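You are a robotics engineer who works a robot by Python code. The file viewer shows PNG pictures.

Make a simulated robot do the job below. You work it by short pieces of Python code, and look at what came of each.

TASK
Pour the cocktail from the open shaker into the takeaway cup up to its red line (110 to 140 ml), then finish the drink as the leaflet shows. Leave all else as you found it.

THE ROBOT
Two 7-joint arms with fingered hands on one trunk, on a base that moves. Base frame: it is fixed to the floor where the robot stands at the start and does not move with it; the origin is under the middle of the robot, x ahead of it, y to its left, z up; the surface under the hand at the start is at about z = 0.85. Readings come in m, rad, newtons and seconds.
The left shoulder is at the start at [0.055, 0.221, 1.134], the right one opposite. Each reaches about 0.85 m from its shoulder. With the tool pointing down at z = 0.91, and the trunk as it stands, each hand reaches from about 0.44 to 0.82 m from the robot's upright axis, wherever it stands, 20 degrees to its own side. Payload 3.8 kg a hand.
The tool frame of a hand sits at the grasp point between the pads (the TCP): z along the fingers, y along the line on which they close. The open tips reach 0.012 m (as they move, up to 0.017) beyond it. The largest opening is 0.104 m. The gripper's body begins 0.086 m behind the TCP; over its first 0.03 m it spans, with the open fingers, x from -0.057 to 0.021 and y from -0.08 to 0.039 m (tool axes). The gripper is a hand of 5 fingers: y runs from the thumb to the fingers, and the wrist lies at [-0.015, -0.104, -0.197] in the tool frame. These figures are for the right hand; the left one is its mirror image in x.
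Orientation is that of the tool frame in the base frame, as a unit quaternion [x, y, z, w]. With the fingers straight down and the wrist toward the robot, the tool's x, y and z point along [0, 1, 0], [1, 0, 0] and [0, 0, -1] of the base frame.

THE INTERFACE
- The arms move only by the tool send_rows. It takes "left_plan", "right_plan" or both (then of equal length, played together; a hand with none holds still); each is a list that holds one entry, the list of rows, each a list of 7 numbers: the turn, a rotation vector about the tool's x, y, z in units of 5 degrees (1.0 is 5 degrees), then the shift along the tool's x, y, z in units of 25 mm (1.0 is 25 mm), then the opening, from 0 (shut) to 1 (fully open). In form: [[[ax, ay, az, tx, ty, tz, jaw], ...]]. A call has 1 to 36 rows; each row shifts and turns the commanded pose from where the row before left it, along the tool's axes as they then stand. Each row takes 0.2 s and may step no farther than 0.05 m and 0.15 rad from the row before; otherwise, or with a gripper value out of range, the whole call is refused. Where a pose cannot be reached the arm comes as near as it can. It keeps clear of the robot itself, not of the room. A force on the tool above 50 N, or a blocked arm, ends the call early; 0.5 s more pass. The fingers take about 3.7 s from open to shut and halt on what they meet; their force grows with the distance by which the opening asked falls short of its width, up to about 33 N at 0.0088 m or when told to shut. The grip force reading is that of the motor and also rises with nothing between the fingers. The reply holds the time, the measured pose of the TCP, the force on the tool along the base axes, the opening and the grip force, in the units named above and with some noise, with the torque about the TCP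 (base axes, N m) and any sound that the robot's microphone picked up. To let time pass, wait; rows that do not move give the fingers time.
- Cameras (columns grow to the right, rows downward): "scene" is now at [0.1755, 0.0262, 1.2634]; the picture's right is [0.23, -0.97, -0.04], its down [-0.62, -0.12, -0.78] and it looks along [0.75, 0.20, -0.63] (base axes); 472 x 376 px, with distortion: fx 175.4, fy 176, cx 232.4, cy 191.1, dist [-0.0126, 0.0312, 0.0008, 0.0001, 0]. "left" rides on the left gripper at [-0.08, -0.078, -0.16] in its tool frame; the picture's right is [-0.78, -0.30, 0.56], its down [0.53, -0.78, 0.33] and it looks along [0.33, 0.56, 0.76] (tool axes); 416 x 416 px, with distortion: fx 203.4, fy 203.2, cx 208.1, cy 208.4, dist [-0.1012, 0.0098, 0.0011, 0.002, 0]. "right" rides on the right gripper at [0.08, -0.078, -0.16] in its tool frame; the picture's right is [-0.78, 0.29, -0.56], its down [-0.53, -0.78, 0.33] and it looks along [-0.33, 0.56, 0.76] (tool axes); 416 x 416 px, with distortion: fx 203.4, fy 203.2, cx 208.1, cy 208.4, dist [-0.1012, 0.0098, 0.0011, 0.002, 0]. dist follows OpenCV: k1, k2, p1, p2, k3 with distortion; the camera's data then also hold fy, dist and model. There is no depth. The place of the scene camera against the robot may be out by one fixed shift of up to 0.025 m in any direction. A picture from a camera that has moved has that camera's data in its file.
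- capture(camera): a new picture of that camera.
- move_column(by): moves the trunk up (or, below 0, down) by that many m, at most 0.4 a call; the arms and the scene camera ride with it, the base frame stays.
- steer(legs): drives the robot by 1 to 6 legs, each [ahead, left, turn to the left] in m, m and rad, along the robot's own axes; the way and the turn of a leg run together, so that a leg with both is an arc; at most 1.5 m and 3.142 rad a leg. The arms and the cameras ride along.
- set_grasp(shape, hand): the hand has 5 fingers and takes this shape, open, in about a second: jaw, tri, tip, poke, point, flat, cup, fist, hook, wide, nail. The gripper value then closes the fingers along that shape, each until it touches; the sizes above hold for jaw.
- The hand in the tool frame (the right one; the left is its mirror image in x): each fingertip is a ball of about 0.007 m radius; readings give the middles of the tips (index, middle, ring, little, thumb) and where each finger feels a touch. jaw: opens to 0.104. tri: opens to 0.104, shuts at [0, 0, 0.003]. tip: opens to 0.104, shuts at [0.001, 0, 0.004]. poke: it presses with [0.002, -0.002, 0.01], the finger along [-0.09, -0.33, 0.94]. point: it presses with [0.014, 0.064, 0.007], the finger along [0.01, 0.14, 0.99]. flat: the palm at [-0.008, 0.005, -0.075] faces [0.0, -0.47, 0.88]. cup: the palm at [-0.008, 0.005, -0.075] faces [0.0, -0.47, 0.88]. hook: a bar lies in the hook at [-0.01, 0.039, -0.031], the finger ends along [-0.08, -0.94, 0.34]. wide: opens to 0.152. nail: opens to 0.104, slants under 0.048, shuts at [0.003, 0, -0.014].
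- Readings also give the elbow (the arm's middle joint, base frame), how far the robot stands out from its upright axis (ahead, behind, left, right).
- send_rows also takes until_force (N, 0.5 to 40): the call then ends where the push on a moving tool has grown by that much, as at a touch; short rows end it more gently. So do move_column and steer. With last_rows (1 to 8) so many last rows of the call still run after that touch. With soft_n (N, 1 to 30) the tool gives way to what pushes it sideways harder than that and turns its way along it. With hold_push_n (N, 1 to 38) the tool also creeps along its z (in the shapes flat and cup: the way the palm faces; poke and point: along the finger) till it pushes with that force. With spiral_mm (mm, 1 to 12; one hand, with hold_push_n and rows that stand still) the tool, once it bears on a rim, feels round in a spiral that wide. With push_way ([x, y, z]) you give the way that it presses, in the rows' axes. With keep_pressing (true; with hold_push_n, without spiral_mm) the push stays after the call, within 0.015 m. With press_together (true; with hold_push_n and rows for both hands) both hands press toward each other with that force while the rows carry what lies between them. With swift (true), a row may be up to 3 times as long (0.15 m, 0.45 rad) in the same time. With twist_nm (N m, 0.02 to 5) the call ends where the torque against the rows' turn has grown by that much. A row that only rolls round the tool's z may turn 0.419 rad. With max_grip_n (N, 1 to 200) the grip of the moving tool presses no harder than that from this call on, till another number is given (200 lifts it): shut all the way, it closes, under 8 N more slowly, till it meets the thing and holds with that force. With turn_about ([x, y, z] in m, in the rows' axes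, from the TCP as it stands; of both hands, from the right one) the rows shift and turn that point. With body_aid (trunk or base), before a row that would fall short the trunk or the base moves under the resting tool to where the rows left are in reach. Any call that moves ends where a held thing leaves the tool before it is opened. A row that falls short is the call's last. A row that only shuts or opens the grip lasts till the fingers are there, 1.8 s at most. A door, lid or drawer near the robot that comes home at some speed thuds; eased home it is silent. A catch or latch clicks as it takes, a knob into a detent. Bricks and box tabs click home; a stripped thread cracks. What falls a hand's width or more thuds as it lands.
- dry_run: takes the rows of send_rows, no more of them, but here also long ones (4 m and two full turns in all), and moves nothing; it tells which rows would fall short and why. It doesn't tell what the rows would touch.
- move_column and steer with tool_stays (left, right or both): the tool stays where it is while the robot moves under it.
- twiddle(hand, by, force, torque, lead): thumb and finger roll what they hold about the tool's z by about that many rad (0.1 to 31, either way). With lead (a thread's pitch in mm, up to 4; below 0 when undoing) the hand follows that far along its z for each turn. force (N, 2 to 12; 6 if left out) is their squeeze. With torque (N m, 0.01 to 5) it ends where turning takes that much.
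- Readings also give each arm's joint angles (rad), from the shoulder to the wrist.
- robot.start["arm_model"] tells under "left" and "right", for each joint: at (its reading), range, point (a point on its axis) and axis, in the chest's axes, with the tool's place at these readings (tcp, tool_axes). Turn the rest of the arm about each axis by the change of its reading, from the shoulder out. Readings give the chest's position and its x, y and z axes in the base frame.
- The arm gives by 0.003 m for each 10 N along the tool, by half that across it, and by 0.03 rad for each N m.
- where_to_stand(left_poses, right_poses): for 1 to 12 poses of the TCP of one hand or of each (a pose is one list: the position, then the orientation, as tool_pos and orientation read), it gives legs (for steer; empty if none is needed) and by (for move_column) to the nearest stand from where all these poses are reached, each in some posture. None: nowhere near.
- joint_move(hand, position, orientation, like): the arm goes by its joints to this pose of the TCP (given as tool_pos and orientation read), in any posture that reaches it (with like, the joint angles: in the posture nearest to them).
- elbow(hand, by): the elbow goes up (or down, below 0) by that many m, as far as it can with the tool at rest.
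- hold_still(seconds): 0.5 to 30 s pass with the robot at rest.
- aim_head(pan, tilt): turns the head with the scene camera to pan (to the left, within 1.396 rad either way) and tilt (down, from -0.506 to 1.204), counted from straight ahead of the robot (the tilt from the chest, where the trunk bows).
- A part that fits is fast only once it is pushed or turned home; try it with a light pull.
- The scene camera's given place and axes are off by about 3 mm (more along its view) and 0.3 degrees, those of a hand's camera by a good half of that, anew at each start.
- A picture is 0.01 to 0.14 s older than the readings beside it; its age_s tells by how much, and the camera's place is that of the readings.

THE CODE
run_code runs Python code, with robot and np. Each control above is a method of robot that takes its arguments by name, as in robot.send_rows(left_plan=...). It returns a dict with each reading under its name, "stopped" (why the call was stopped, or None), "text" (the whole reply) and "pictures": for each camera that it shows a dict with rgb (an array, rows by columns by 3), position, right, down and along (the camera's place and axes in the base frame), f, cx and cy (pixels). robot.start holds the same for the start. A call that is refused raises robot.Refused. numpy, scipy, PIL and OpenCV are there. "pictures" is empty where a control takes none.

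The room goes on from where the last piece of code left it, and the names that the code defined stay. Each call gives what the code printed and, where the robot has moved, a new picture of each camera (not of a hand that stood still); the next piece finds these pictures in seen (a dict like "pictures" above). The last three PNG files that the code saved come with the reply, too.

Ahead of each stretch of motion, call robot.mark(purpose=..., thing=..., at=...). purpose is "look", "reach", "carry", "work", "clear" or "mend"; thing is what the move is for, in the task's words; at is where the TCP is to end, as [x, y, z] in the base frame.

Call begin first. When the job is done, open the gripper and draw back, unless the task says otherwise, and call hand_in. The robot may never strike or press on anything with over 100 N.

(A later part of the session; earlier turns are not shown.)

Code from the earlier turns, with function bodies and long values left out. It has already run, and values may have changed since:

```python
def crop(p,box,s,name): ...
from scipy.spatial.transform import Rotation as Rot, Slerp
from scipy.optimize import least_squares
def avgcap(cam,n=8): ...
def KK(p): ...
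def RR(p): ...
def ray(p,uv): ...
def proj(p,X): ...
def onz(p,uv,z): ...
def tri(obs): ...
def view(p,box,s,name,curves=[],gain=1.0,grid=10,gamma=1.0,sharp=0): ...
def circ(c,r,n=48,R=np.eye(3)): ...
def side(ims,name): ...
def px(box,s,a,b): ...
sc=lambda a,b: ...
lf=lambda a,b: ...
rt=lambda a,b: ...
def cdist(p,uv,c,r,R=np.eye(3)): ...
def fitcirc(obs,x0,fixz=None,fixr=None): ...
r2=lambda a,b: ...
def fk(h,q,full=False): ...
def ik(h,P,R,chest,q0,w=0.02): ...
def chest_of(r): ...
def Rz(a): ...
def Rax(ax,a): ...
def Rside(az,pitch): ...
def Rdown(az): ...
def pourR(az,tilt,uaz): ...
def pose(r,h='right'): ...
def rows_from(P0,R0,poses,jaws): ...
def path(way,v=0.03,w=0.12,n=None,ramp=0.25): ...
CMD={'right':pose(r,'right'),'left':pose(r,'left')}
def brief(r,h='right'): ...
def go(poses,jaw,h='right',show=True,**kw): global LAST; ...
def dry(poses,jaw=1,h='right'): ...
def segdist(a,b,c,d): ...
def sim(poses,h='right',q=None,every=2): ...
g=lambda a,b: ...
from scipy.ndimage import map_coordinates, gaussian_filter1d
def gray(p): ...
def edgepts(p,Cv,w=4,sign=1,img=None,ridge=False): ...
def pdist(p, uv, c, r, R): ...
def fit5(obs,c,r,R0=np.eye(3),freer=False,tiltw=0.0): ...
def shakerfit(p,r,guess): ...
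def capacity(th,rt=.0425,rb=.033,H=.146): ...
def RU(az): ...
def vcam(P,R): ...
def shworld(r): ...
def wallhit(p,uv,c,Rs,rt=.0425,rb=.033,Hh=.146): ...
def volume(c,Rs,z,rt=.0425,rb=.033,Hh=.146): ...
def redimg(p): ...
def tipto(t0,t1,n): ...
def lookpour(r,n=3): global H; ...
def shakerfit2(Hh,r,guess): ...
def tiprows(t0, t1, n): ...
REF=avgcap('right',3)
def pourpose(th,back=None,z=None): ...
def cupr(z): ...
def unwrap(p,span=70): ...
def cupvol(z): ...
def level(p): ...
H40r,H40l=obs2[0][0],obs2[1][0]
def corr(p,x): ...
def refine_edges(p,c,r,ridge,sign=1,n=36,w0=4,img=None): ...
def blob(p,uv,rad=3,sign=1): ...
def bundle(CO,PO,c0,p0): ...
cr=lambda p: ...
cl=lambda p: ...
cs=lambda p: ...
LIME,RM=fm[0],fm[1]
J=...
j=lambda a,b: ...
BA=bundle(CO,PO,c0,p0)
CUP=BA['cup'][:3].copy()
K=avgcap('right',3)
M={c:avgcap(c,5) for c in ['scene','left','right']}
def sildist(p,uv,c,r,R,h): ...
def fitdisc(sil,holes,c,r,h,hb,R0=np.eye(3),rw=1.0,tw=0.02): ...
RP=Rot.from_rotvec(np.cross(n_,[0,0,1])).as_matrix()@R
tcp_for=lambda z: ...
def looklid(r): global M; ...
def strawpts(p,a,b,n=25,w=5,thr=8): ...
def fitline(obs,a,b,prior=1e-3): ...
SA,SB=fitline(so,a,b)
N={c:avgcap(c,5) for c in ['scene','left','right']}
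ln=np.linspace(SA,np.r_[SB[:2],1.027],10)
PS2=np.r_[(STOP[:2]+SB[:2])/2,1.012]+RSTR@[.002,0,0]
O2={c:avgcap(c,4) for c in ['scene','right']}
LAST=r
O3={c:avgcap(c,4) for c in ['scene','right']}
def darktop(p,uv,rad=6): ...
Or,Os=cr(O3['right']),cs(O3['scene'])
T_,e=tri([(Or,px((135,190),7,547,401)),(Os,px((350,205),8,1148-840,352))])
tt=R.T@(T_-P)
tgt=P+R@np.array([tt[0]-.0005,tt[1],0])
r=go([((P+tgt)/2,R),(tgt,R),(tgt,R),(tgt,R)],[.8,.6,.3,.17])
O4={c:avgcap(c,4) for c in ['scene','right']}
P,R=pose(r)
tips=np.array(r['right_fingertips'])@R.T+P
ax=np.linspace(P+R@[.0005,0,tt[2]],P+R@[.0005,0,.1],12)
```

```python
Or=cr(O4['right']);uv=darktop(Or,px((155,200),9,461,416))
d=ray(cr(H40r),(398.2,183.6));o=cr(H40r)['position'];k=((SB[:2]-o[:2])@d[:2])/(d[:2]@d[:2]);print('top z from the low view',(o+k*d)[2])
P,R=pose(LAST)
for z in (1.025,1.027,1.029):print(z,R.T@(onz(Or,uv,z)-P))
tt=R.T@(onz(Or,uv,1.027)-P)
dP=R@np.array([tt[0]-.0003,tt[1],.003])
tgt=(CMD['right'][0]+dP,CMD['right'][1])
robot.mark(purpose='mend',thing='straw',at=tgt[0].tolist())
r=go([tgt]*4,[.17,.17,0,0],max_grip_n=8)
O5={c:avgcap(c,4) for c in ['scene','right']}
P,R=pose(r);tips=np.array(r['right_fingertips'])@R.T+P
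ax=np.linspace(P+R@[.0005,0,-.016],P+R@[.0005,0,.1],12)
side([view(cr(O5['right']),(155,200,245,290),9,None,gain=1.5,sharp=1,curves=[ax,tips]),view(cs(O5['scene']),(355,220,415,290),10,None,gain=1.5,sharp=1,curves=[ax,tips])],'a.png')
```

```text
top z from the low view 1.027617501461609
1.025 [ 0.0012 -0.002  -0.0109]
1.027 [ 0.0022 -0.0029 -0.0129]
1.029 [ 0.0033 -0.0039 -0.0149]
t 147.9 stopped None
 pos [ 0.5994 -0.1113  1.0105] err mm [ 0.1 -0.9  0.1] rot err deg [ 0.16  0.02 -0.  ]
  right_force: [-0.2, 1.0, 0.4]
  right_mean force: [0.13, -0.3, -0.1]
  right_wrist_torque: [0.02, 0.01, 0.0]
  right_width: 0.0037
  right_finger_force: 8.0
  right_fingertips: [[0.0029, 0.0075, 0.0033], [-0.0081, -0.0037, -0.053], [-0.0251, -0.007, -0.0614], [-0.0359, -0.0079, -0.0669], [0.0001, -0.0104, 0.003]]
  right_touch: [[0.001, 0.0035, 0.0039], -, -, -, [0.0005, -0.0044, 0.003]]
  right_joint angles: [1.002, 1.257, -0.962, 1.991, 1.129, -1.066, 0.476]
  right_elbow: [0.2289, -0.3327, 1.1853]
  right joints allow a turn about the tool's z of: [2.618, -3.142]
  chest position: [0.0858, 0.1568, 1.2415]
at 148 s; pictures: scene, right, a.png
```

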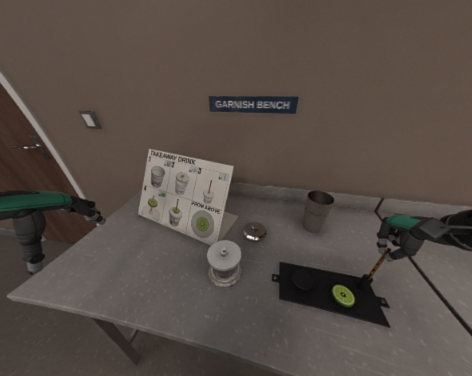

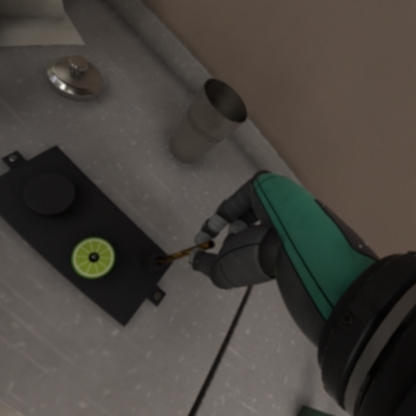

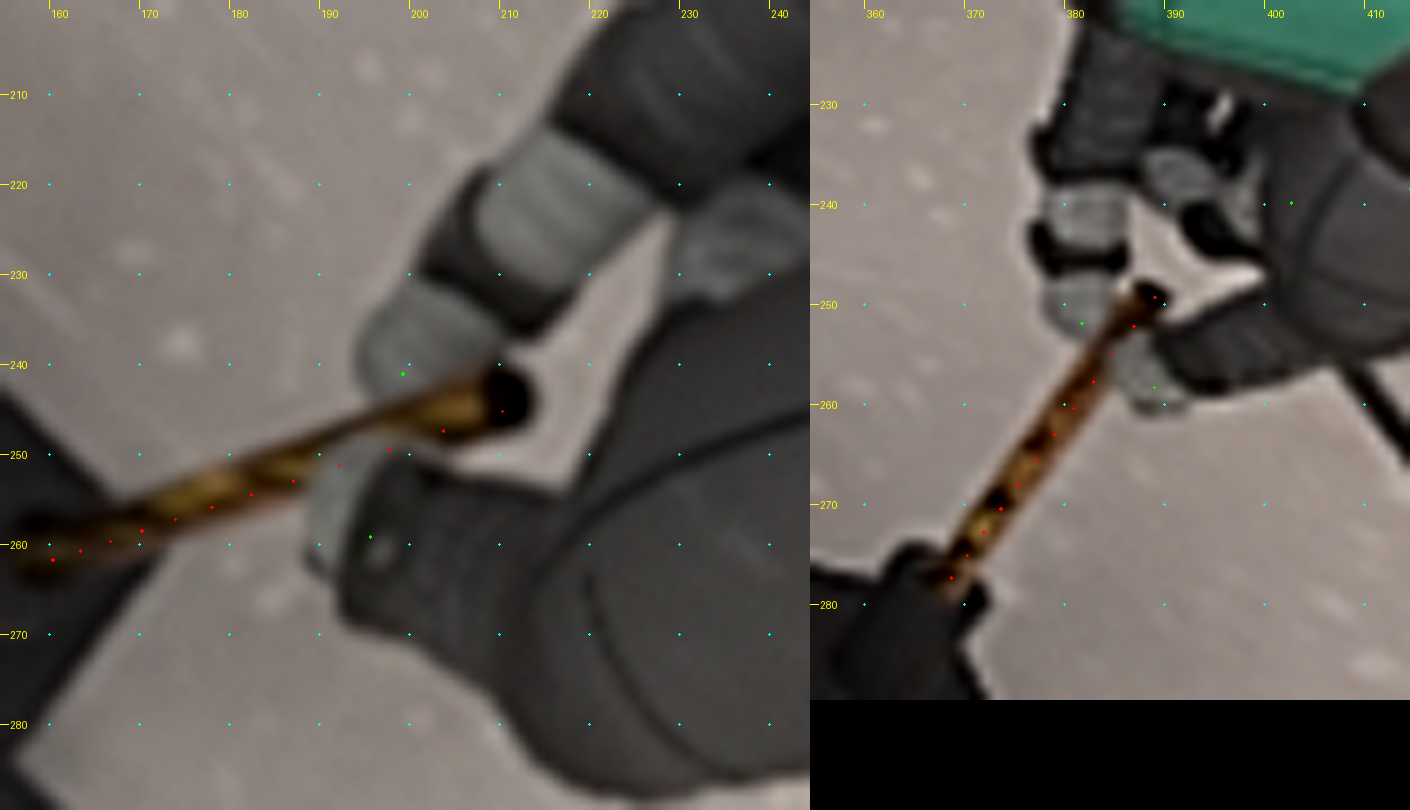

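```python
robot.mark(purpose='carry',thing='straw',at=[CUP[0],CUP[1],1.012])
P,R=CMD['right']
r=go([(P+[0,0,d],R) for d in (.002,.008,.016,.025)],0)
t=r.get('right_touch');ok=t and t[0] and t[4] and abs(t[0][0]-t[4][0])<.004 and abs(r['right_fingertips'][0][0])<.005
if ok:
    P,R=CMD['right'];RI=Rdown(30)
    pl=path([(P,R),(P+[0,0,.035],R),(np.array([.590,-.02,1.115]),Rdown(19)),(np.array([.572,.19,1.128]),Rdown(27)),(np.array([.562,.2905,1.122]),RI)],v=.027)
    print(len(pl),[p[0].round(3).tolist() for p in pl[:8]])
    r=go(pl,0)
Q={c:avgcap(c,5) for c in ['scene','left','right']}
P,R=pose(r);ax=np.linspace(P+R@[.001,0,-.017],P+R@[.001,0,.153],18)
side([view(cr(Q['right']),(130,215,230,300),8,None,gain=1.5,sharp=1,curves=[ax]),view(cs(Q['scene']),(200,175,250,275),9,None,gain=1.5,sharp=1,curves=[ax])],'a.png')
view(cl(Q['left']),(320,0,416,140),8,'b.png',gain=1.5,sharp=1,curves=[ax])
```

```text
t 149.3 stopped None
 pos [ 0.5991 -0.111   1.0365] err mm [-0.2 -0.6  1.1] rot err deg [ 0.16  0.02 -0.  ]
  right_force: [0.1, 0.0, -0.3]
  right_wrist_torque: [0.03, 0.01, -0.01]
  right_width: 0.004
  right_finger_force: 8.1
  right_fingertips: [[0.0029, 0.0075, 0.0033], [-0.0082, -0.0024, -0.0579], [-0.0254, -0.004, -0.0653], [-0.037, -0.006, -0.0703], [0.0001, -0.0104, 0.003]]
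  right_touch: [[0.0015, 0.0039, 0.0043], -, -, -, [0.0008, -0.0035, 0.0032]]
  right_joint angles: [1.084, 1.267, -0.979, 1.998, 1.182, -1.11, 0.471]
  right_elbow: [0.231, -0.3331, 1.1988]
  right joints allow a turn about the tool's z of: [2.618, -3.142]
  chest position: [0.0859, 0.1568, 1.2414]
23 [[0.599, -0.11, 1.038], [0.599, -0.11, 1.046], [0.599, -0.11, 1.058], [0.599, -0.11, 1.071], [0.599, -0.103, 1.084], [0.596, -0.082, 1.097], [0.593, -0.052, 1.108], [0.59, -0.023, 1.115]]
t 154.3 stopped None
 pos [0.5631 0.2904 1.1207] err mm [ 1.1 -0.1 -1.3] rot err deg [-0.16 -0.04 -0.  ]
  right_force: [0.6, -0.2, -0.1]
  right_wrist_torque: [0.01, 0.03, -0.01]
  right_width: 0.0039
  right_finger_force: 7.5
  right_fingertips: [[0.0029, 0.0075, 0.0033], [-0.0082, -0.0024, -0.0579], [-0.0254, -0.004, -0.0653], [-0.037, -0.006, -0.0703], [0.0003, -0.0089, 0.0035]]
  right_touch: [[0.0012, 0.0036, 0.004], -, -, -, [-0.0001, -0.0035, 0.003]]
  right_joint angles: [1.471, 0.145, -1.194, 1.658, 0.93, -1.525, 0.857]
  right_elbow: [0.4186, -0.0774, 1.2051]
  right joints allow a turn about the tool's z of: [1.571, -1.92]
  chest position: [0.0858, 0.1568, 1.2415]
at 154 s; pictures: scene, right, a.png, b.png
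```

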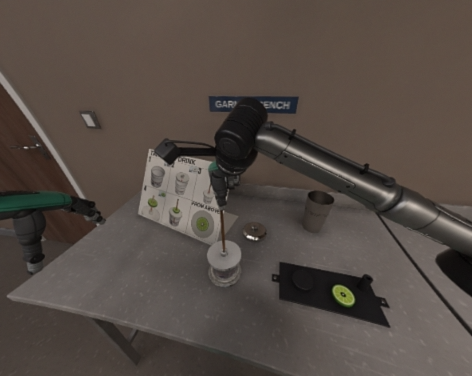

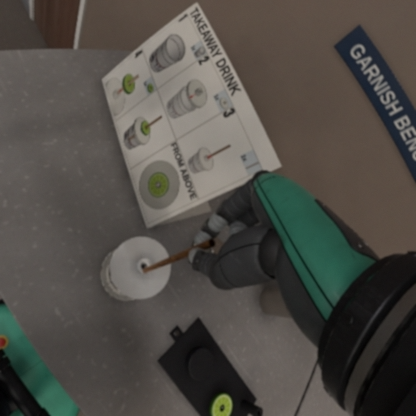

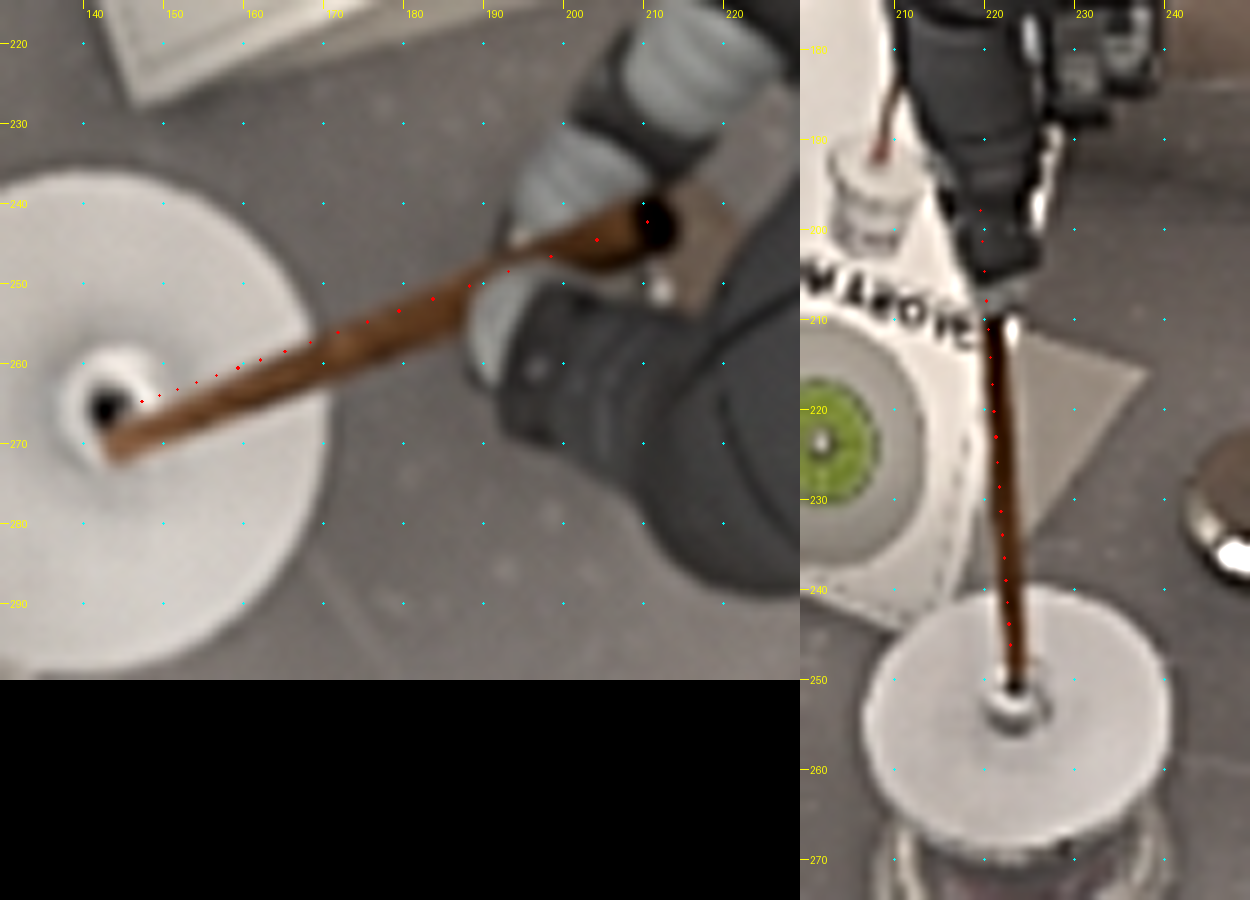

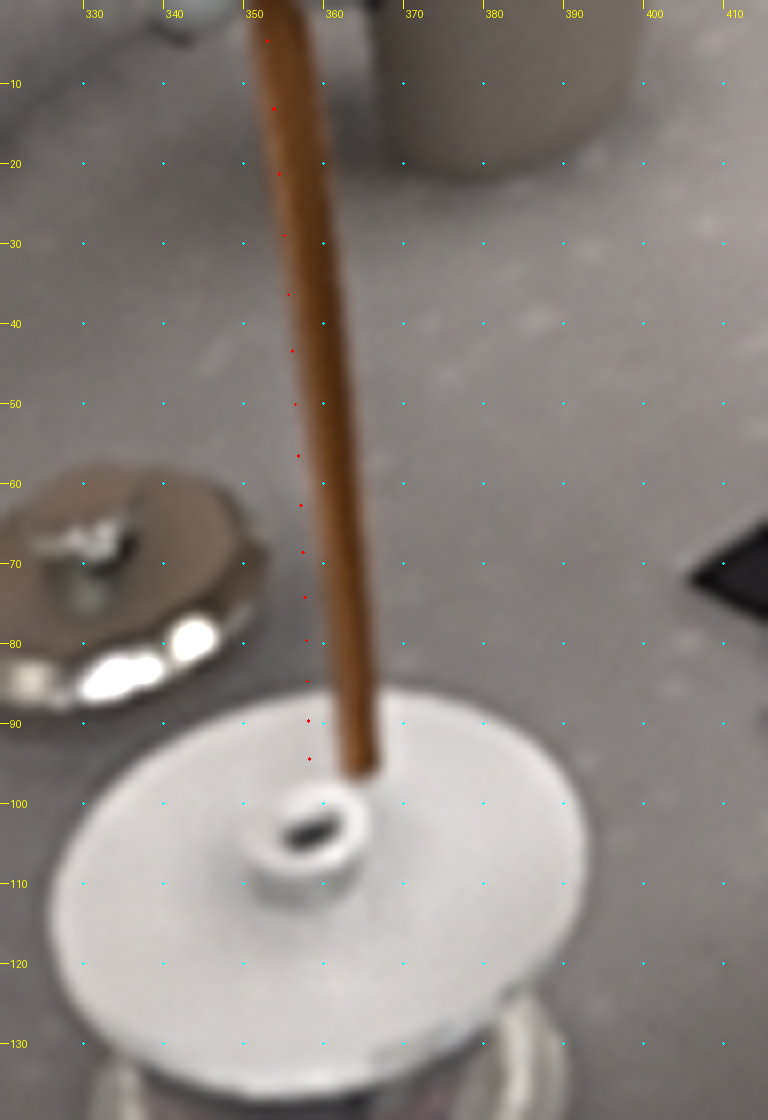

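```python
def anchor(p,X,uv):
    # turn the camera a hair so that X projects on uv
    d=ray(p,uv);t=(X-p['position']);t/=np.linalg.norm(t);Rr=Rot.from_rotvec(np.cross(d,t)).as_matrix()
    q=dict(p);q['right'],q['down'],q['along']=(Rr@RR(p)).T;return q
def strawedges(p,a,b,n=20,w=7):
    # centre from the two blue-channel edges
    im=np.asarray(p['rgb'],np.float32)[...,2]
    U=proj(p,np.linspace(a,b,n));t=U[-1]-U[0];t/=np.linalg.norm(t);nn=np.array([t[1],-t[0]]);s=np.arange(-w,w+.01,.1);out=[];ws=[]
    for u,X in zip(U,np.linspace(a,b,n)):
        if u[1]<3:continue
        q=u+s[:,None]*nn;v=map_coordinates(im,[q[:,1],q[:,0]],order=1,mode='nearest');g=gaussian_filter1d(v,6,order=1);i,k=g.argmin(),g.argmax()
        if k>i:out.append((q[i]+q[k])/2);ws.append(np.linalg.norm(np.cross(ray(p,q[i]),ray(p,q[k])))*np.linalg.norm(X-p['position']))
    out=np.array(out);ws=np.array(ws);m=abs(ws-np.median(ws))<.0015
    return out[m],np.median(ws)
Qr,Ql,Qs=cr(Q['right']),cl(Q['left']),cs(Q['scene'])
hr=px((130,215),8,108,410);hl=darktop(Ql,px((320,0),8,311,833),4);hs=darktop(cs(N['scene']),px((190,225),10,1005-665,264),2)
print(hr,hl,hs)
HOLE,e=tri([(Qr,hr),(Ql,hl),(cs(N['scene']),hs)]);print('hole',HOLE,e)
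Qr,Ql,Qs=anchor(Qr,HOLE,hr),anchor(Ql,HOLE,hl),anchor(Qs,HOLE,hs)
tip0,e=tri([(Qr,px((130,215),8,117,447)),(Ql,px((320,0),8,361,770))]);print('tip',tip0,e)
top0=P+R@[.001,0,-.017]
mid=top0+(tip0-top0)*.3;low=top0+(tip0-top0)*.96
so=[(p,*strawedges(p,mid,low,w=w)) for p,w in((Qr,6),(Ql,7),(Qs,3.5))];print([o[2] for o in so])
top1,tip1=fitline([o[:2] for o in so],top0,tip0)
top2,tip2=fitline([o[:2] for o in so[:2]],top0,tip0)
print('top by touch',top0,'length',np.linalg.norm(top0-tip0))
```

```text
(143.0625, 265.8125) [358.2658 103.9479] [223.7334 251.0671]
hole [0.5638 0.2904 0.9449] [array([0.4, 0.3]), array([-0.1,  0.1]), array([-0.2,  0. ])]
tip [0.5552 0.2854 0.965 ] [array([-0.,  0.]), array([-0., -0.])]
[np.float64(0.0066970771523014614), np.float64(0.006645375914116087), np.float64(0.007706420730586094)]
line [0.5626 0.2905 1.1377] [0.5536 0.2864 0.965 ] rms 0.18 [19, 20, 20]
line [0.5627 0.2906 1.1377] [0.5552 0.2856 0.965 ] rms 0.08 [19, 20]
top by touch [0.5626 0.2913 1.1377] length 0.17298225435768513
at 154 s; pictures: none, as the robot has not moved
```

```python
def rel(P1,R1):
    # commanded pose that makes the measured pose go to P1,R1
    P,R=pose(LAST);Pc,Rc=CMD['right'];return Pc+(P1-P),R1@R.T@Rc
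P,R=pose(LAST);axs=(top2-tip2)/np.linalg.norm(top2-tip2)
TIPT=R.T@(tip2-P);TOPT=R.T@(top2-P)
R1=Rot.from_rotvec(np.cross(axs,[0,0,1])).as_matrix()@R
P1=np.r_[HOLE[:2],.952]-R1@TIPT
tg=rel(P1,R1);tg=((tg[0]+P1)/2,tg[1])
robot.mark(purpose='carry',thing='straw',at=[P1[0],P1[1],1.014])
r=go(path([CMD['right'],tg],n=4),0,show=False);print(r['right_touch'])
def measure_straw(r):
    global Q,Qr,Ql,Qs
    Q={c:avgcap(c,4) for c in ['scene','left','right']}
    P,R=pose(r);top0,tip0=P+R@TOPT,P+R@TIPT
    Ql=anchor(cl(Q['left']),HOLE,hl);Qs=anchor(cs(Q['scene']),HOLE,hs);Qr=cr(Q['right'])
    # anchor the hand camera on the lid's outline
    cc=lidcentre(Qr);Qr=anchor(Qr,LC0,proj(Qr,cc));print('lid centre seen',cc,'ref',LC0)
    f=min(.95,(top0[2]-.96)/(top0[2]-tip0[2]))
    mid=top0+(tip0-top0)*.3;low=top0+(tip0-top0)*f
    so=[(p,strawedges(p,mid,low,w=w)[0]) for p,w in((Qr,6),(Ql,7))]
    a,b=fitline(so,top0,tip0);print('kinematic tip',tip0,'tip-hole mm',(b-HOLE)*1e3,'top-hole',(a-HOLE)*1e3)
    cv=[np.linspace(HOLE,HOLE+[0,0,.06],7)];u=proj(Qr,HOLE).astype(int)
    side([view(Qr,(u[0]-22,u[1]-28,u[0]+30,u[1]+22),10,None,gain=1.4,sharp=1,curves=cv),view(Ql,(338,70,378,120),10,None,gain=1.4,sharp=1,curves=cv),view(Qs,(208,222,238,262),12,None,gain=1.4,sharp=1,curves=cv)],'a.png')
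    return a,b
def lidcentre(p):
    c=np.r_[HOLE[:2],.931]
    for w in (4,2):
        Cv=circ(c,.052,72);e,st=edgepts(p,Cv,w=w,sign=-1);m=st>.5*np.median(st);X=onz(p,e[m],c[2])
        s=least_squares(lambda x:np.linalg.norm(X[:,:2]-x[:2],axis=1)-x[2],[c[0],c[1],.052],loss='soft_l1',f_scale=4e-4);c[:2]=s.x[:2]
    return c
LC0=lidcentre(Qr)
a,b=measure_straw(r)
```

```text
[[0.0009, 0.0038, 0.0041], None, None, None, [0.0009, -0.0044, 0.0027]]
lid centre seen [0.5655 0.2909 0.931 ] ref [0.5663 0.2897 0.931 ]
line [0.5641 0.2906 1.1256] [0.5683 0.289  0.9526] rms 0.12 [20, 20]
kinematic tip [0.5649 0.2898 0.9526] tip-hole mm [ 4.5322 -1.3943  7.71  ] top-hole [  0.3348   0.1451 180.6685]
at 155 s; pictures: scene, right, a.png
```

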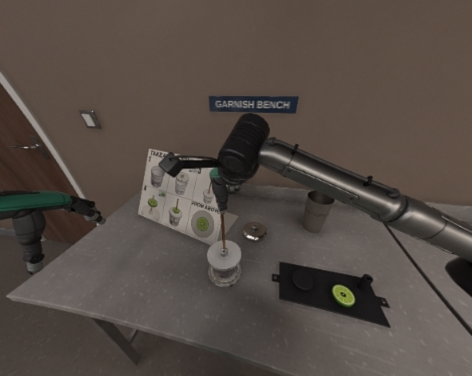

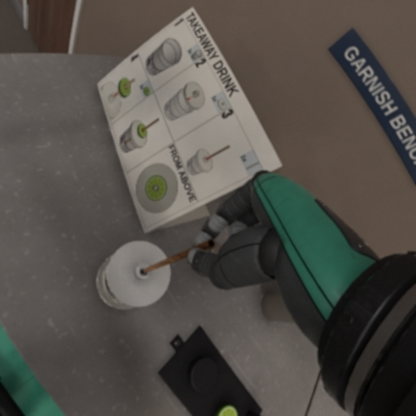

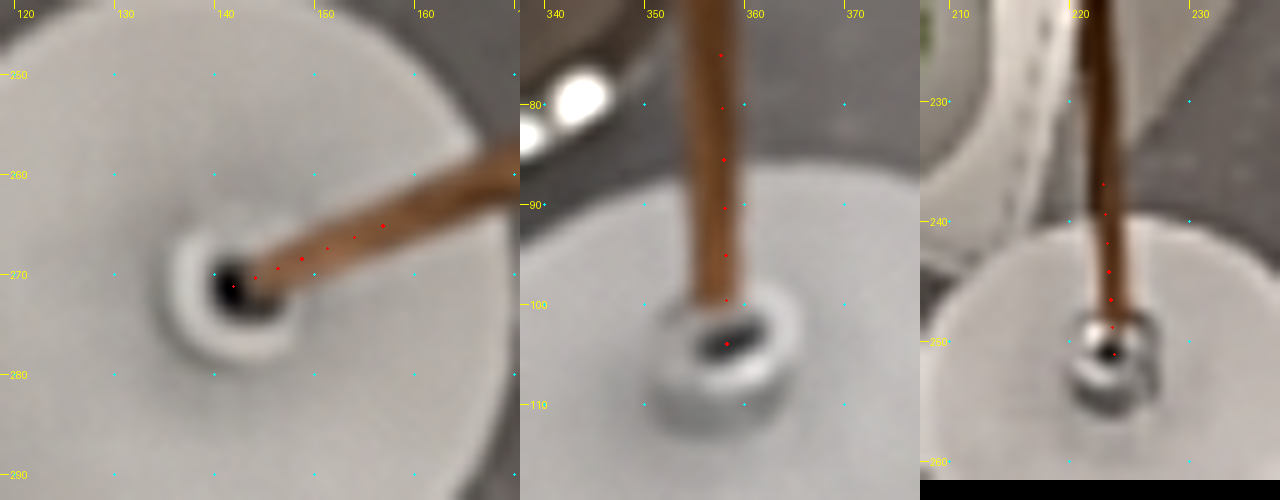

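```python
u=proj(Qr,HOLE).astype(int)
hl2=darktop(Ql,hl,4);hs2=darktop(Qs,px((208,222),12,1109-920,352),2);print(hl2,hs2)
Ql2,Qs2=anchor(Ql,HOLE,hl2),anchor(Qs,HOLE,hs2)
P,R=pose(LAST);top0,tip0=P+R@TOPT,P+R@TIPT
mid=top0+(tip0-top0)*.3;low=top0+(tip0-top0)*.97
so=[(p,strawedges(p,mid,low,w=w)[0]) for p,w in((Qr,6),(Ql2,7),(Qs2,3.5))]
a,b=fitline(so,top0,tip0);print((b-HOLE)*1e3)
a,b=fitline(so[1:],top0,tip0);print((b-HOLE)*1e3)
tr=px((130,215),8,117,447);tl=px((338,70),10,712-520,296);ts=px((208,222),12,1116-920,312)
print(tr,proj(Qr,tip0))
for ob in ([(Qr,tr),(Ql2,tl)],[(Qr,tr),(Ql2,tl),(Qs2,ts)],[(Ql2,tl),(Qs2,ts)]):
    X,e=tri(ob);print((X-HOLE)*1e3,e)
for p,t in ((Qr,tr),(Ql2,tl),(Qs2,ts)):print((onz(p,t,tip0[2])-HOLE)*1e3)
```

```text
[358.2991 103.7444] [223.4377 250.9633]
line [0.565  0.2901 1.1256] [0.5674 0.2896 0.9526] rms 0.13 [19, 20, 18]
[ 3.5664 -0.8358  7.71  ]
line [0.5651 0.2898 1.1256] [0.5672 0.29   0.9526] rms 0.1 [20, 18]
[ 3.4008 -0.4051  7.71  ]
(144.1875, 270.4375) [144.3878 270.454 ]
[ 1.0543  0.506  10.0457] [array([ 0.3, -0.8]), array([0.8, 0.1])]
[ 2.0592 -0.0295 10.1626] [array([ 1. , -0.9]), array([ 0.6, -0.4]), array([-0.4,  0.6])]
[ 4.569  -0.2047  8.4127] [array([-0.3, -0.5]), array([-0.1,  0.3])]
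[ 0.8738 -0.4149  7.71  ]
[ 3.9732 -0.2932  7.71  ]
[6.2497 0.1224 7.71  ]
at 155 s; pictures: none, as the robot has not moved
```

```python
def lidfit(p,z=.935,c=None):
    c=np.r_[HOLE[:2],z] if c is None else c.copy();rr=.051
    for w in (3.5,1.8):
        e,st=edgepts(p,circ(c-[0,0,.0045],rr+.002,72),w=w+1,sign=-1);m=st>.5*np.median(st)
        f=lambda x:sildist(p,e[m],c+np.r_[x[:2],0]*1e-3,rr+x[2]*1e-3,np.eye(3),.009)
        s=least_squares(f,np.zeros(3),jac=lambda x:np.array([(f(x+dx)-f(x-dx))/.1 for dx in np.eye(3)*.05]).T,loss='cauchy',f_scale=.3)
        c=c+np.r_[s.x[:2],0]*1e-3;rr+=s.x[2]*1e-3
    return c,rr,np.median(abs(s.fun))
LC=np.r_[HOLE[:2],.935]
def anchored(Q):
    out=[]
    for p in (cr(Q['right']),cl(Q['left']),cs(Q['scene'])):
        c,rr,res=lidfit(p);print('lid',c,round(rr,4),round(res,2));out.append(anchor(p,LC,proj(p,c)))
    return out
V3=anchored(Q)
so=[(p,strawedges(p,mid,low,w=w)[0]) for p,w in zip(V3,(6,7,3.5))]
a,b=fitline(so,top0,tip0);print((b-HOLE)*1e3)
X,e=tri(list(zip(V3,(tr,tl,ts))));print((X-HOLE)*1e3,e)
X,e=tri(list(zip(V3[1:],(hl2,hs2))));print('hole',(X-HOLE)*1e3,e)
```

```text
lid [0.5646 0.2911 0.935 ] 0.0507 0.1
lid [0.5646 0.2907 0.935 ] 0.0511 0.12
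lid [0.5665 0.291  0.935 ] 0.0503 0.23
line [0.5638 0.2905 1.1256] [0.5657 0.2898 0.9526] rms 0.13 [20, 20, 18]
[ 1.9396 -0.6157  7.71  ]
[ 0.2171 -0.0535 10.6879] [array([ 1.2, -0.6]), array([0.8, 0.1]), array([-0.4,  0.3])]
hole [-1.818  -0.3619  0.507 ] [array([0.3, 0.4]), array([ 0.1, -0.3])]
at 155 s; pictures: none, as the robot has not moved
```

```python
P,R=CMD['right'];P=P+[-.0016,.0004,0]
robot.mark(purpose='work',thing='push the straw through the lid',at=[P[0],P[1],1.014])
r=go([(P-[0,0,d],R) for d in (.001,.003,.005,.007,.009,.011,.0135,.016,.019,.022,.025)],0,until_force=2)
Q={c:avgcap(c,3) for c in ['scene','left','right']}
def showstraw(Q):
    Qr,Ql,Qs=cr(Q['right']),cl(Q['left']),cs(Q['scene']);cv=[np.linspace(HOLE,HOLE+[0,0,.15],11)]
    side([view(Qr,(125,215,230,310),6,None,gain=1.4,sharp=1,curves=cv),view(Ql,(320,20,400,165),5,None,gain=1.4,sharp=1,curves=cv),view(Qs,(200,190,248,292),7,None,gain=1.4,sharp=1,curves=cv)],'a.png')
showstraw(Q)
```

```text
t 158.0 stopped None
 pos [0.5632 0.2922 1.0829] err mm [ 0.5  1.  -0.7] rot err deg [-0.16  0.04 -0.16]
  right_force: [-1.0, 0.3, -0.7]
  right_wrist_torque: [-0.01, -0.02, -0.02]
  right_width: 0.004
  right_finger_force: 7.8
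  right_fingertips: [[0.0009, 0.0086, 0.0041], [-0.0082, -0.0024, -0.0579], [-0.0254, -0.004, -0.0653], [-0.037, -0.006, -0.0703], [0.0014, -0.0107, 0.0028]]
  right_touch: [[0.0008, 0.0039, 0.0037], -, -, -, [0.0012, -0.0045, 0.0036]]
  right_joint angles: [1.41, 0.19, -1.262, 1.724, 0.838, -1.436, 0.913]
  right_elbow: [0.4145, -0.0908, 1.1884]
  right joints allow a turn about the tool's z of: [1.745, -2.094]
  chest position: [0.0863, 0.1558, 1.2412]
at 158 s; pictures: scene, right, a.png
```

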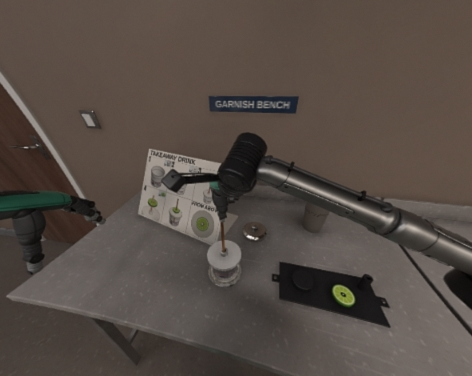

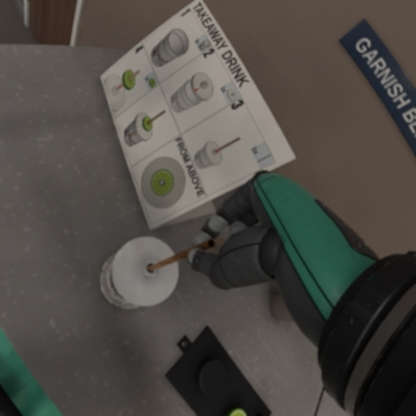

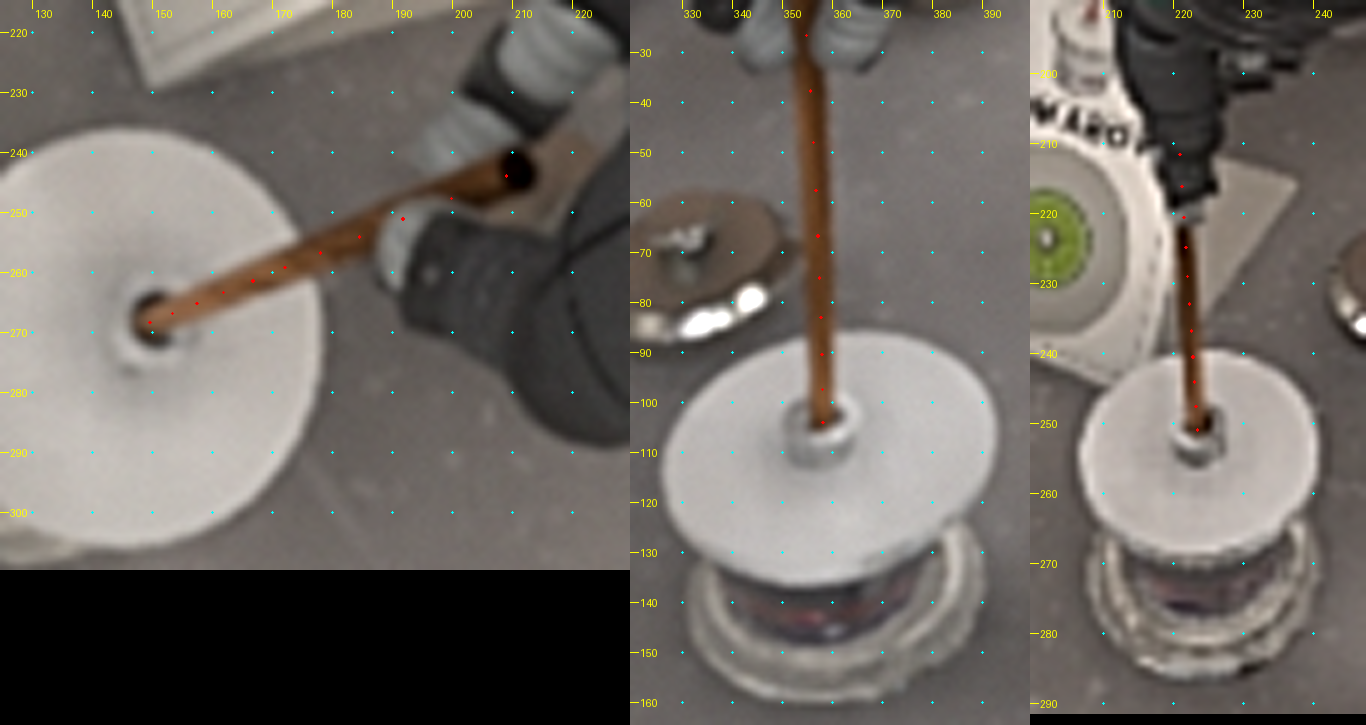

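```python
P,R=CMD['right'];P=P+[0,-.0005,0]
robot.mark(purpose='work',thing='push the straw through the lid',at=[P[0],P[1],1.014])
ds=list(np.arange(.005,.056,.005))+list(np.arange(.058,.079,.002))
r=go([(P-[0,0,d],R) for d in ds],0,until_force=3)
P,R=pose(r);print('tip',P+R@TIPT)
Q={c:avgcap(c,3) for c in ['scene','left','right']};showstraw(Q)
```

```text
t 162.7 stopped stopped in row 21 (right hand): the force on the tool changed by as much as was asked; the commanded pose now lies on the row's line, as far along as the tool got
 pos [0.5641 0.2908 1.0131] err mm [1.4 0.1 7.5] rot err deg [-0.16  0.04 -0.16]
  right_force: [0.1, 0.5, 0.6]
  right_wrist_torque: [-0.01, -0.02, 0.0]
  right_width: 0.0051
  right_finger_force: 8.1
  right_fingertips: [[0.0009, 0.0086, 0.0041], [-0.0082, -0.0024, -0.0579], [-0.0254, -0.004, -0.0653], [-0.037, -0.006, -0.0703], [-0.0004, -0.0093, 0.0025]]
  right_touch: [[0.0012, 0.0033, 0.0032], -, -, -, [0.0004, -0.004, 0.003]]
  right_joint angles: [1.306, 0.218, -1.356, 1.728, 0.721, -1.33, 0.949]
  right_elbow: [0.4052, -0.0976, 1.1536]
  right joints allow a turn about the tool's z of: [1.745, -2.094]
  chest position: [0.0864, 0.1559, 1.2417]
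  stopped in row 21 (right hand): the force on the tool changed by as much as was asked; the commanded pose now lies on the row's line, as far along as the tool got
tip [0.5628 0.2905 0.8571]
at 163 s; pictures: scene, right, a.png
```

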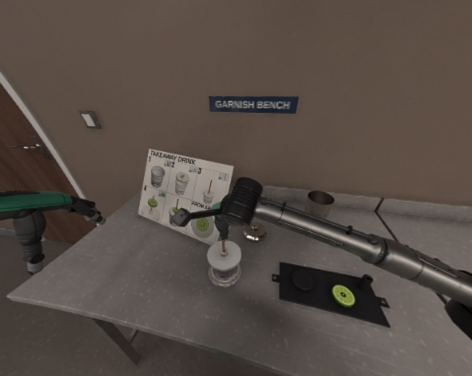

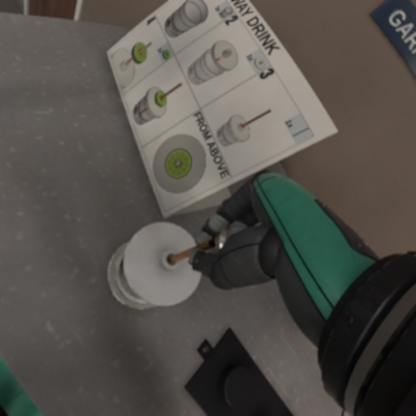

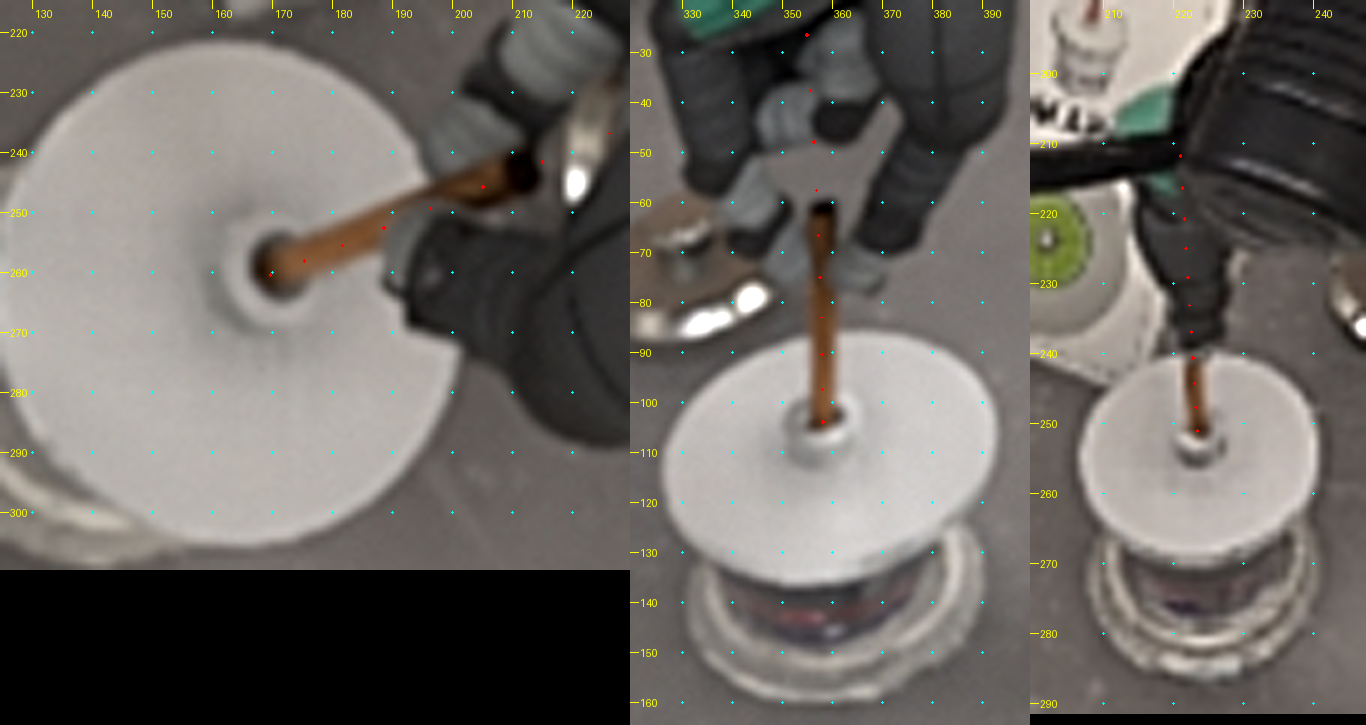

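```python
P,R=pose(LAST);CMD['right']=(P,R)
robot.mark(purpose='clear',thing='straw',at=(P+[0,0,.04]).tolist())
r=go([(P,R)],[.3],show=False)
RLM=Rdown(40);LM=(BA['lime']+LIME)/2
PM=np.r_[LM[:2],.92]+RLM@[.0015,0,0]
pl=path([(P,R),(P+[0,-.012,.035],R),(np.array([.558,.13,1.02]),Rdown(35)),(PM,RLM)],v=.032)
print([p[0].round(3).tolist() for p in pl[:8]])
dry(pl+[(PM-[0,0,.042],RLM),(np.r_[HOLE[:2],1.06],RLM),(np.r_[HOLE[:2],.955],RLM)],.3)
robot.mark(purpose='reach',thing='lime wheel',at=[PM[0],PM[1],.879])
r=go(pl,np.interp(range(len(pl)),[3,len(pl)-1],[.3,.8]),show=False)
r=robot.set_grasp(shape='tri',hand='right');LAST=r;brief(r)
U={c:avgcap(c,5) for c in ['scene','left','right']}
P,R=pose(r);tips=np.array(r['right_fingertips'])@R.T+P
view(cr(U['right']),(130,170,290,330),6,'a.png',gain=1.5,sharp=1,gamma=.8,curves=[circ(LM,RM,24),circ(LM-[0,0,.008],RM,24),tips])
cv=[np.linspace(HOLE,HOLE+[0,0,.085],6)]
side([view(cl(U['left']),(320,45,400,165),7,None,gain=1.3,sharp=1,curves=cv),view(cs(U['scene']),(195,215,255,292),10,None,gain=1.3,sharp=1,curves=cv)],'b.png')
Pm=np.array([.5594,.292,.9468]);Rm=RP
view(cl(M['left']),(315,15,416,125),8,'c.png',gain=1.8,curves=[[Pm+Rm@[0,0,-d] for d in np.arange(0,.0901,.01)]])
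```

```text
[[0.564, 0.29, 1.017], [0.564, 0.287, 1.031], [0.564, 0.281, 1.047], [0.564, 0.267, 1.047], [0.563, 0.24, 1.044], [0.561, 0.207, 1.038], [0.56, 0.172, 1.03], [0.558, 0.139, 1.022]]
every row is in reach
right fingertips at the last pose, as now bent (base frame): [[0.581, 0.305, 0.95], [0.565, 0.281, 1.002], [0.574, 0.266, 1.01], [0.58, 0.257, 1.017], [0.545, 0.274, 0.951]]
t 169.1 stopped None
 pos [ 0.5509 -0.0462  0.9216] err mm [-1.2 -1.7  1.6] rot err deg [-0.06  0.15  0.35]
  right_force: [0.0, -0.9, -0.3]
  right_wrist_torque: [0.0, 0.03, -0.01]
  right_width: 0.0945
  right_finger_force: 0.0
  right_fingertips: [[0.0087, 0.0578, 0.0031], [-0.0094, 0.053, 0.0054], [-0.0249, -0.0062, -0.0553], [-0.0369, -0.0079, -0.0619], [-0.0001, -0.0591, 0.0022]]
  right_joint angles: [0.962, 1.234, -1.197, 2.023, 1.211, -0.787, 0.098]
  right_elbow: [0.2299, -0.3311, 1.1697]
  chest position: [0.0853, 0.1575, 1.2422]
at 172 s; pictures: scene, right, a.png, b.png, c.png
```

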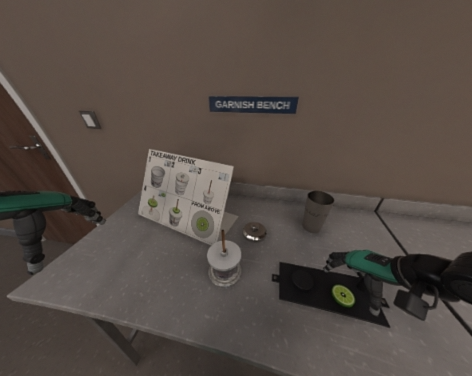

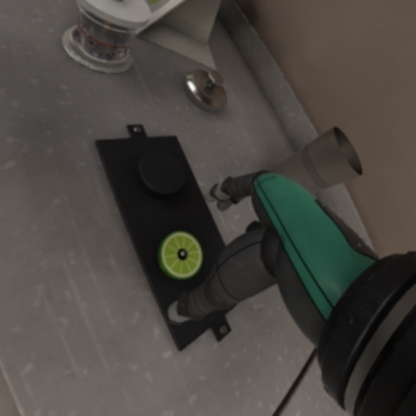

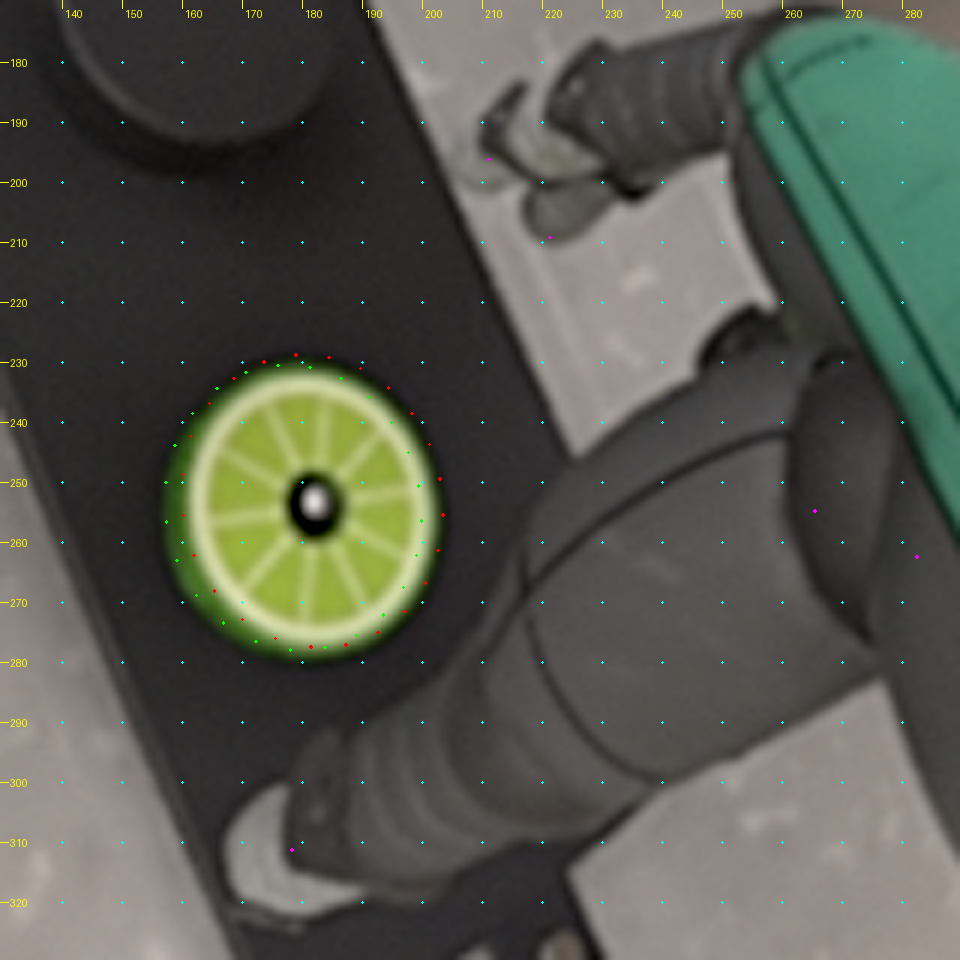

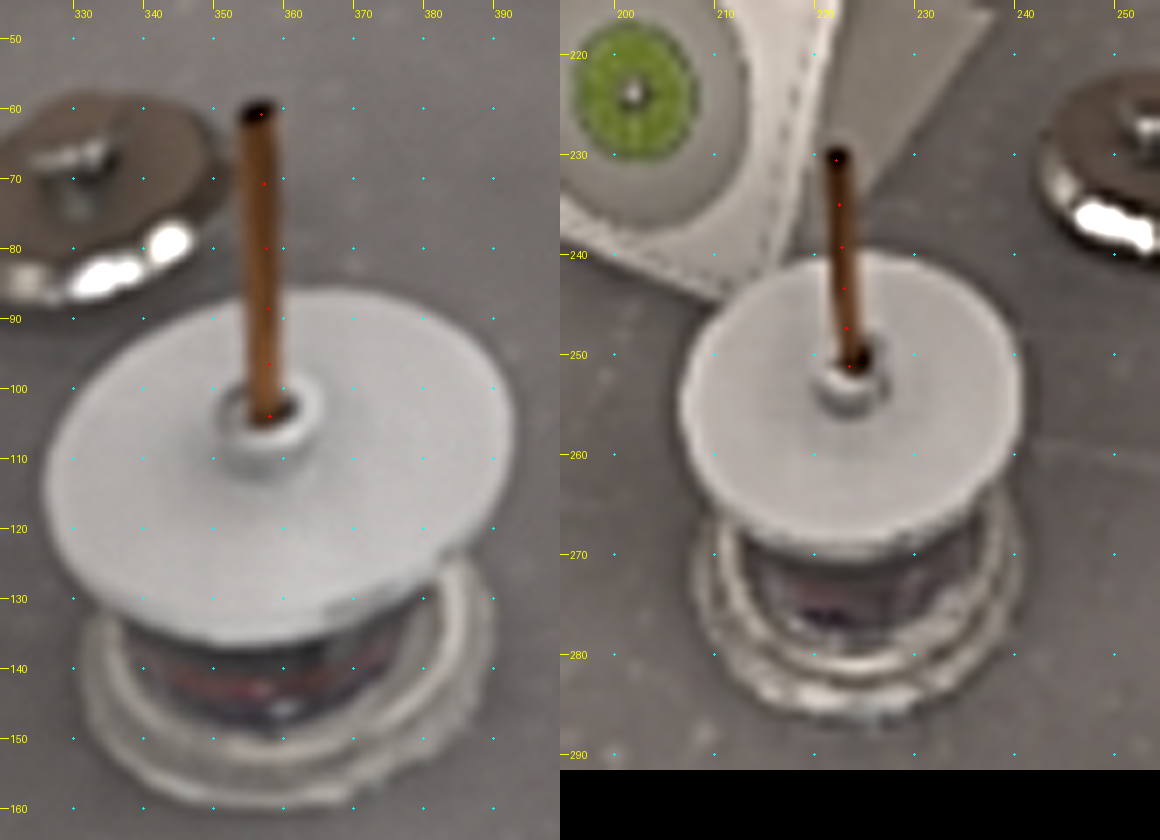

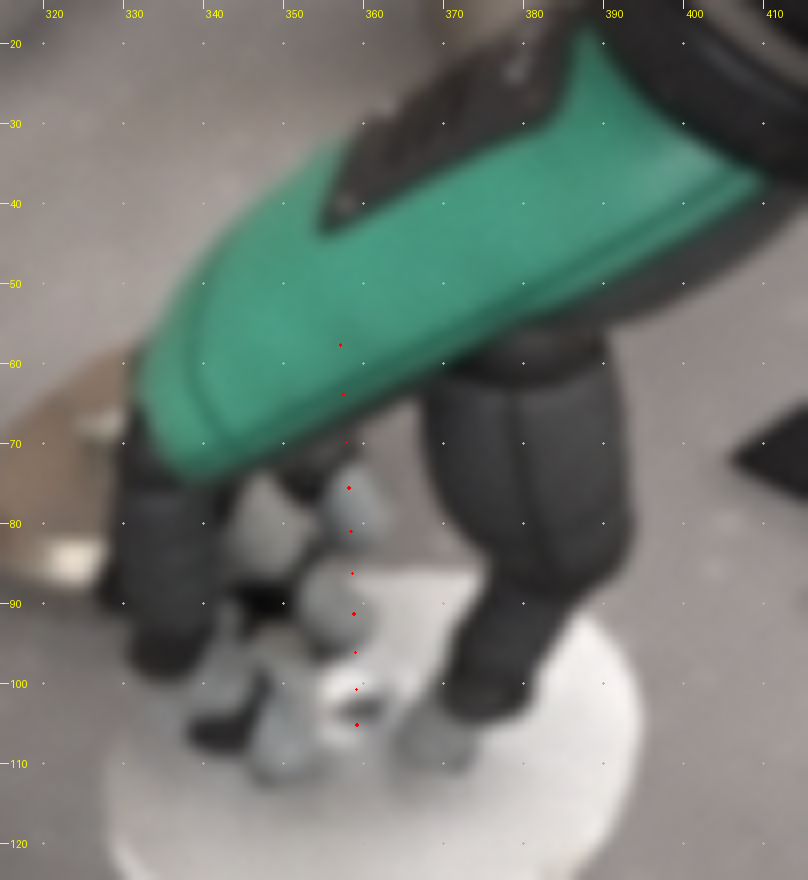

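```python
Ur=cr(U['right'])
def limefit(p,c,R0=np.eye(3),r=.0235,tiltw=.05,w0=4,freer=False):
    img=np.asarray(p['rgb'],np.float32)[...,2]
    for w in (w0,1.5):
        e,st=edgepts(p,circ(c,r,48,R0),w=w,ridge=True,img=img)
        col=np.array([map_coordinates(np.asarray(p['rgb'],np.float32)[...,k],[e[:,1],e[:,0]],order=1) for k in range(3)]).T
        m=(st>.5*np.median(st))&(col[:,1]-col[:,2]>12)
        c,r,R0,res=fit5([(p,e[m])],c,r,R0,tiltw=tiltw)
    return c,R0,res,e[m]
obsL=[(p,limefit(p,LM,w0=3)[3]) for p in (Ur,cr(J['right']),cr(K),cr(O5['right']),cr(REF))]
fl2=fit5(obsL,LM,.0235,freer=True);print(fl2[0],fl2[1],fl2[2][:,2],fl2[3]);RPITH=fl2[1]
X=onz(Ur,obsL[0][1],fl2[0][2]);cxy=least_squares(lambda x:np.linalg.norm(X[:,:2]-x[:2],axis=1)-x[2],[*LM[:2],.0235]).x;print(cxy)
PM2=np.r_[(cxy[:2]*2+fl2[0][:2])/3,fl2[0][2]-.0012];print(PM2)
tg=rel(PM2,RLM);tg=((tg[0]+PM2)/2,RLM)
robot.mark(purpose='reach',thing='lime wheel',at=PM2.tolist())
pl=path([CMD['right'],tg],n=7)
r=go(pl,np.linspace(.92,.62,7))
U2={c:avgcap(c,3) for c in ['scene','right']}
P,R=pose(r);tips=np.array(r['right_fingertips'])@R.T+P
c_,R_,res,_=limefit(cr(U2['right']),fl2[0],r=RPITH,tiltw=1);print('lime in tool',R.T@(c_-P),res)
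view(cr(U2['right']),(140,180,280,320),7,'a.png',gain=1.5,sharp=1,gamma=.8,curves=[circ(c_,RPITH,24),circ(c_-[0,0,.008],RM,24),tips])
```

```text
[ 0.5534 -0.0459  0.8781] 0.022900090045150485 [ 0.0008 -0.0085  1.    ] 0.5270569038666465
[ 0.5518 -0.0468  0.0228]
[ 0.5523 -0.0465  0.8769]
t 174.6 stopped None
 pos [ 0.553  -0.0469  0.876 ] err mm [ 0.1 -1.2 -0.1] rot err deg [-0.06  0.15  0.35]
  right_force: [0.2, -0.4, 0.3]
  right_wrist_torque: [-0.02, 0.04, -0.01]
  right_width: 0.0693
  right_finger_force: 0.1
  right_fingertips: [[0.0084, 0.0403, 0.0036], [-0.0094, 0.0403, 0.0038], [-0.0249, -0.0062, -0.0553], [-0.0363, -0.009, -0.0603], [-0.0003, -0.0418, 0.0037]]
  right_joint angles: [0.934, 1.192, -1.276, 1.948, 1.15, -0.691, 0.094]
  right_elbow: [0.2374, -0.3257, 1.1594]
  right joints allow a turn about the tool's z of: [2.793, -2.967]
  chest position: [0.0855, 0.1575, 1.2418]
lime in tool [ 0.0015  0.0009 -0.0018] 0.019526322092525174
at 175 s; pictures: scene, right, a.png
```

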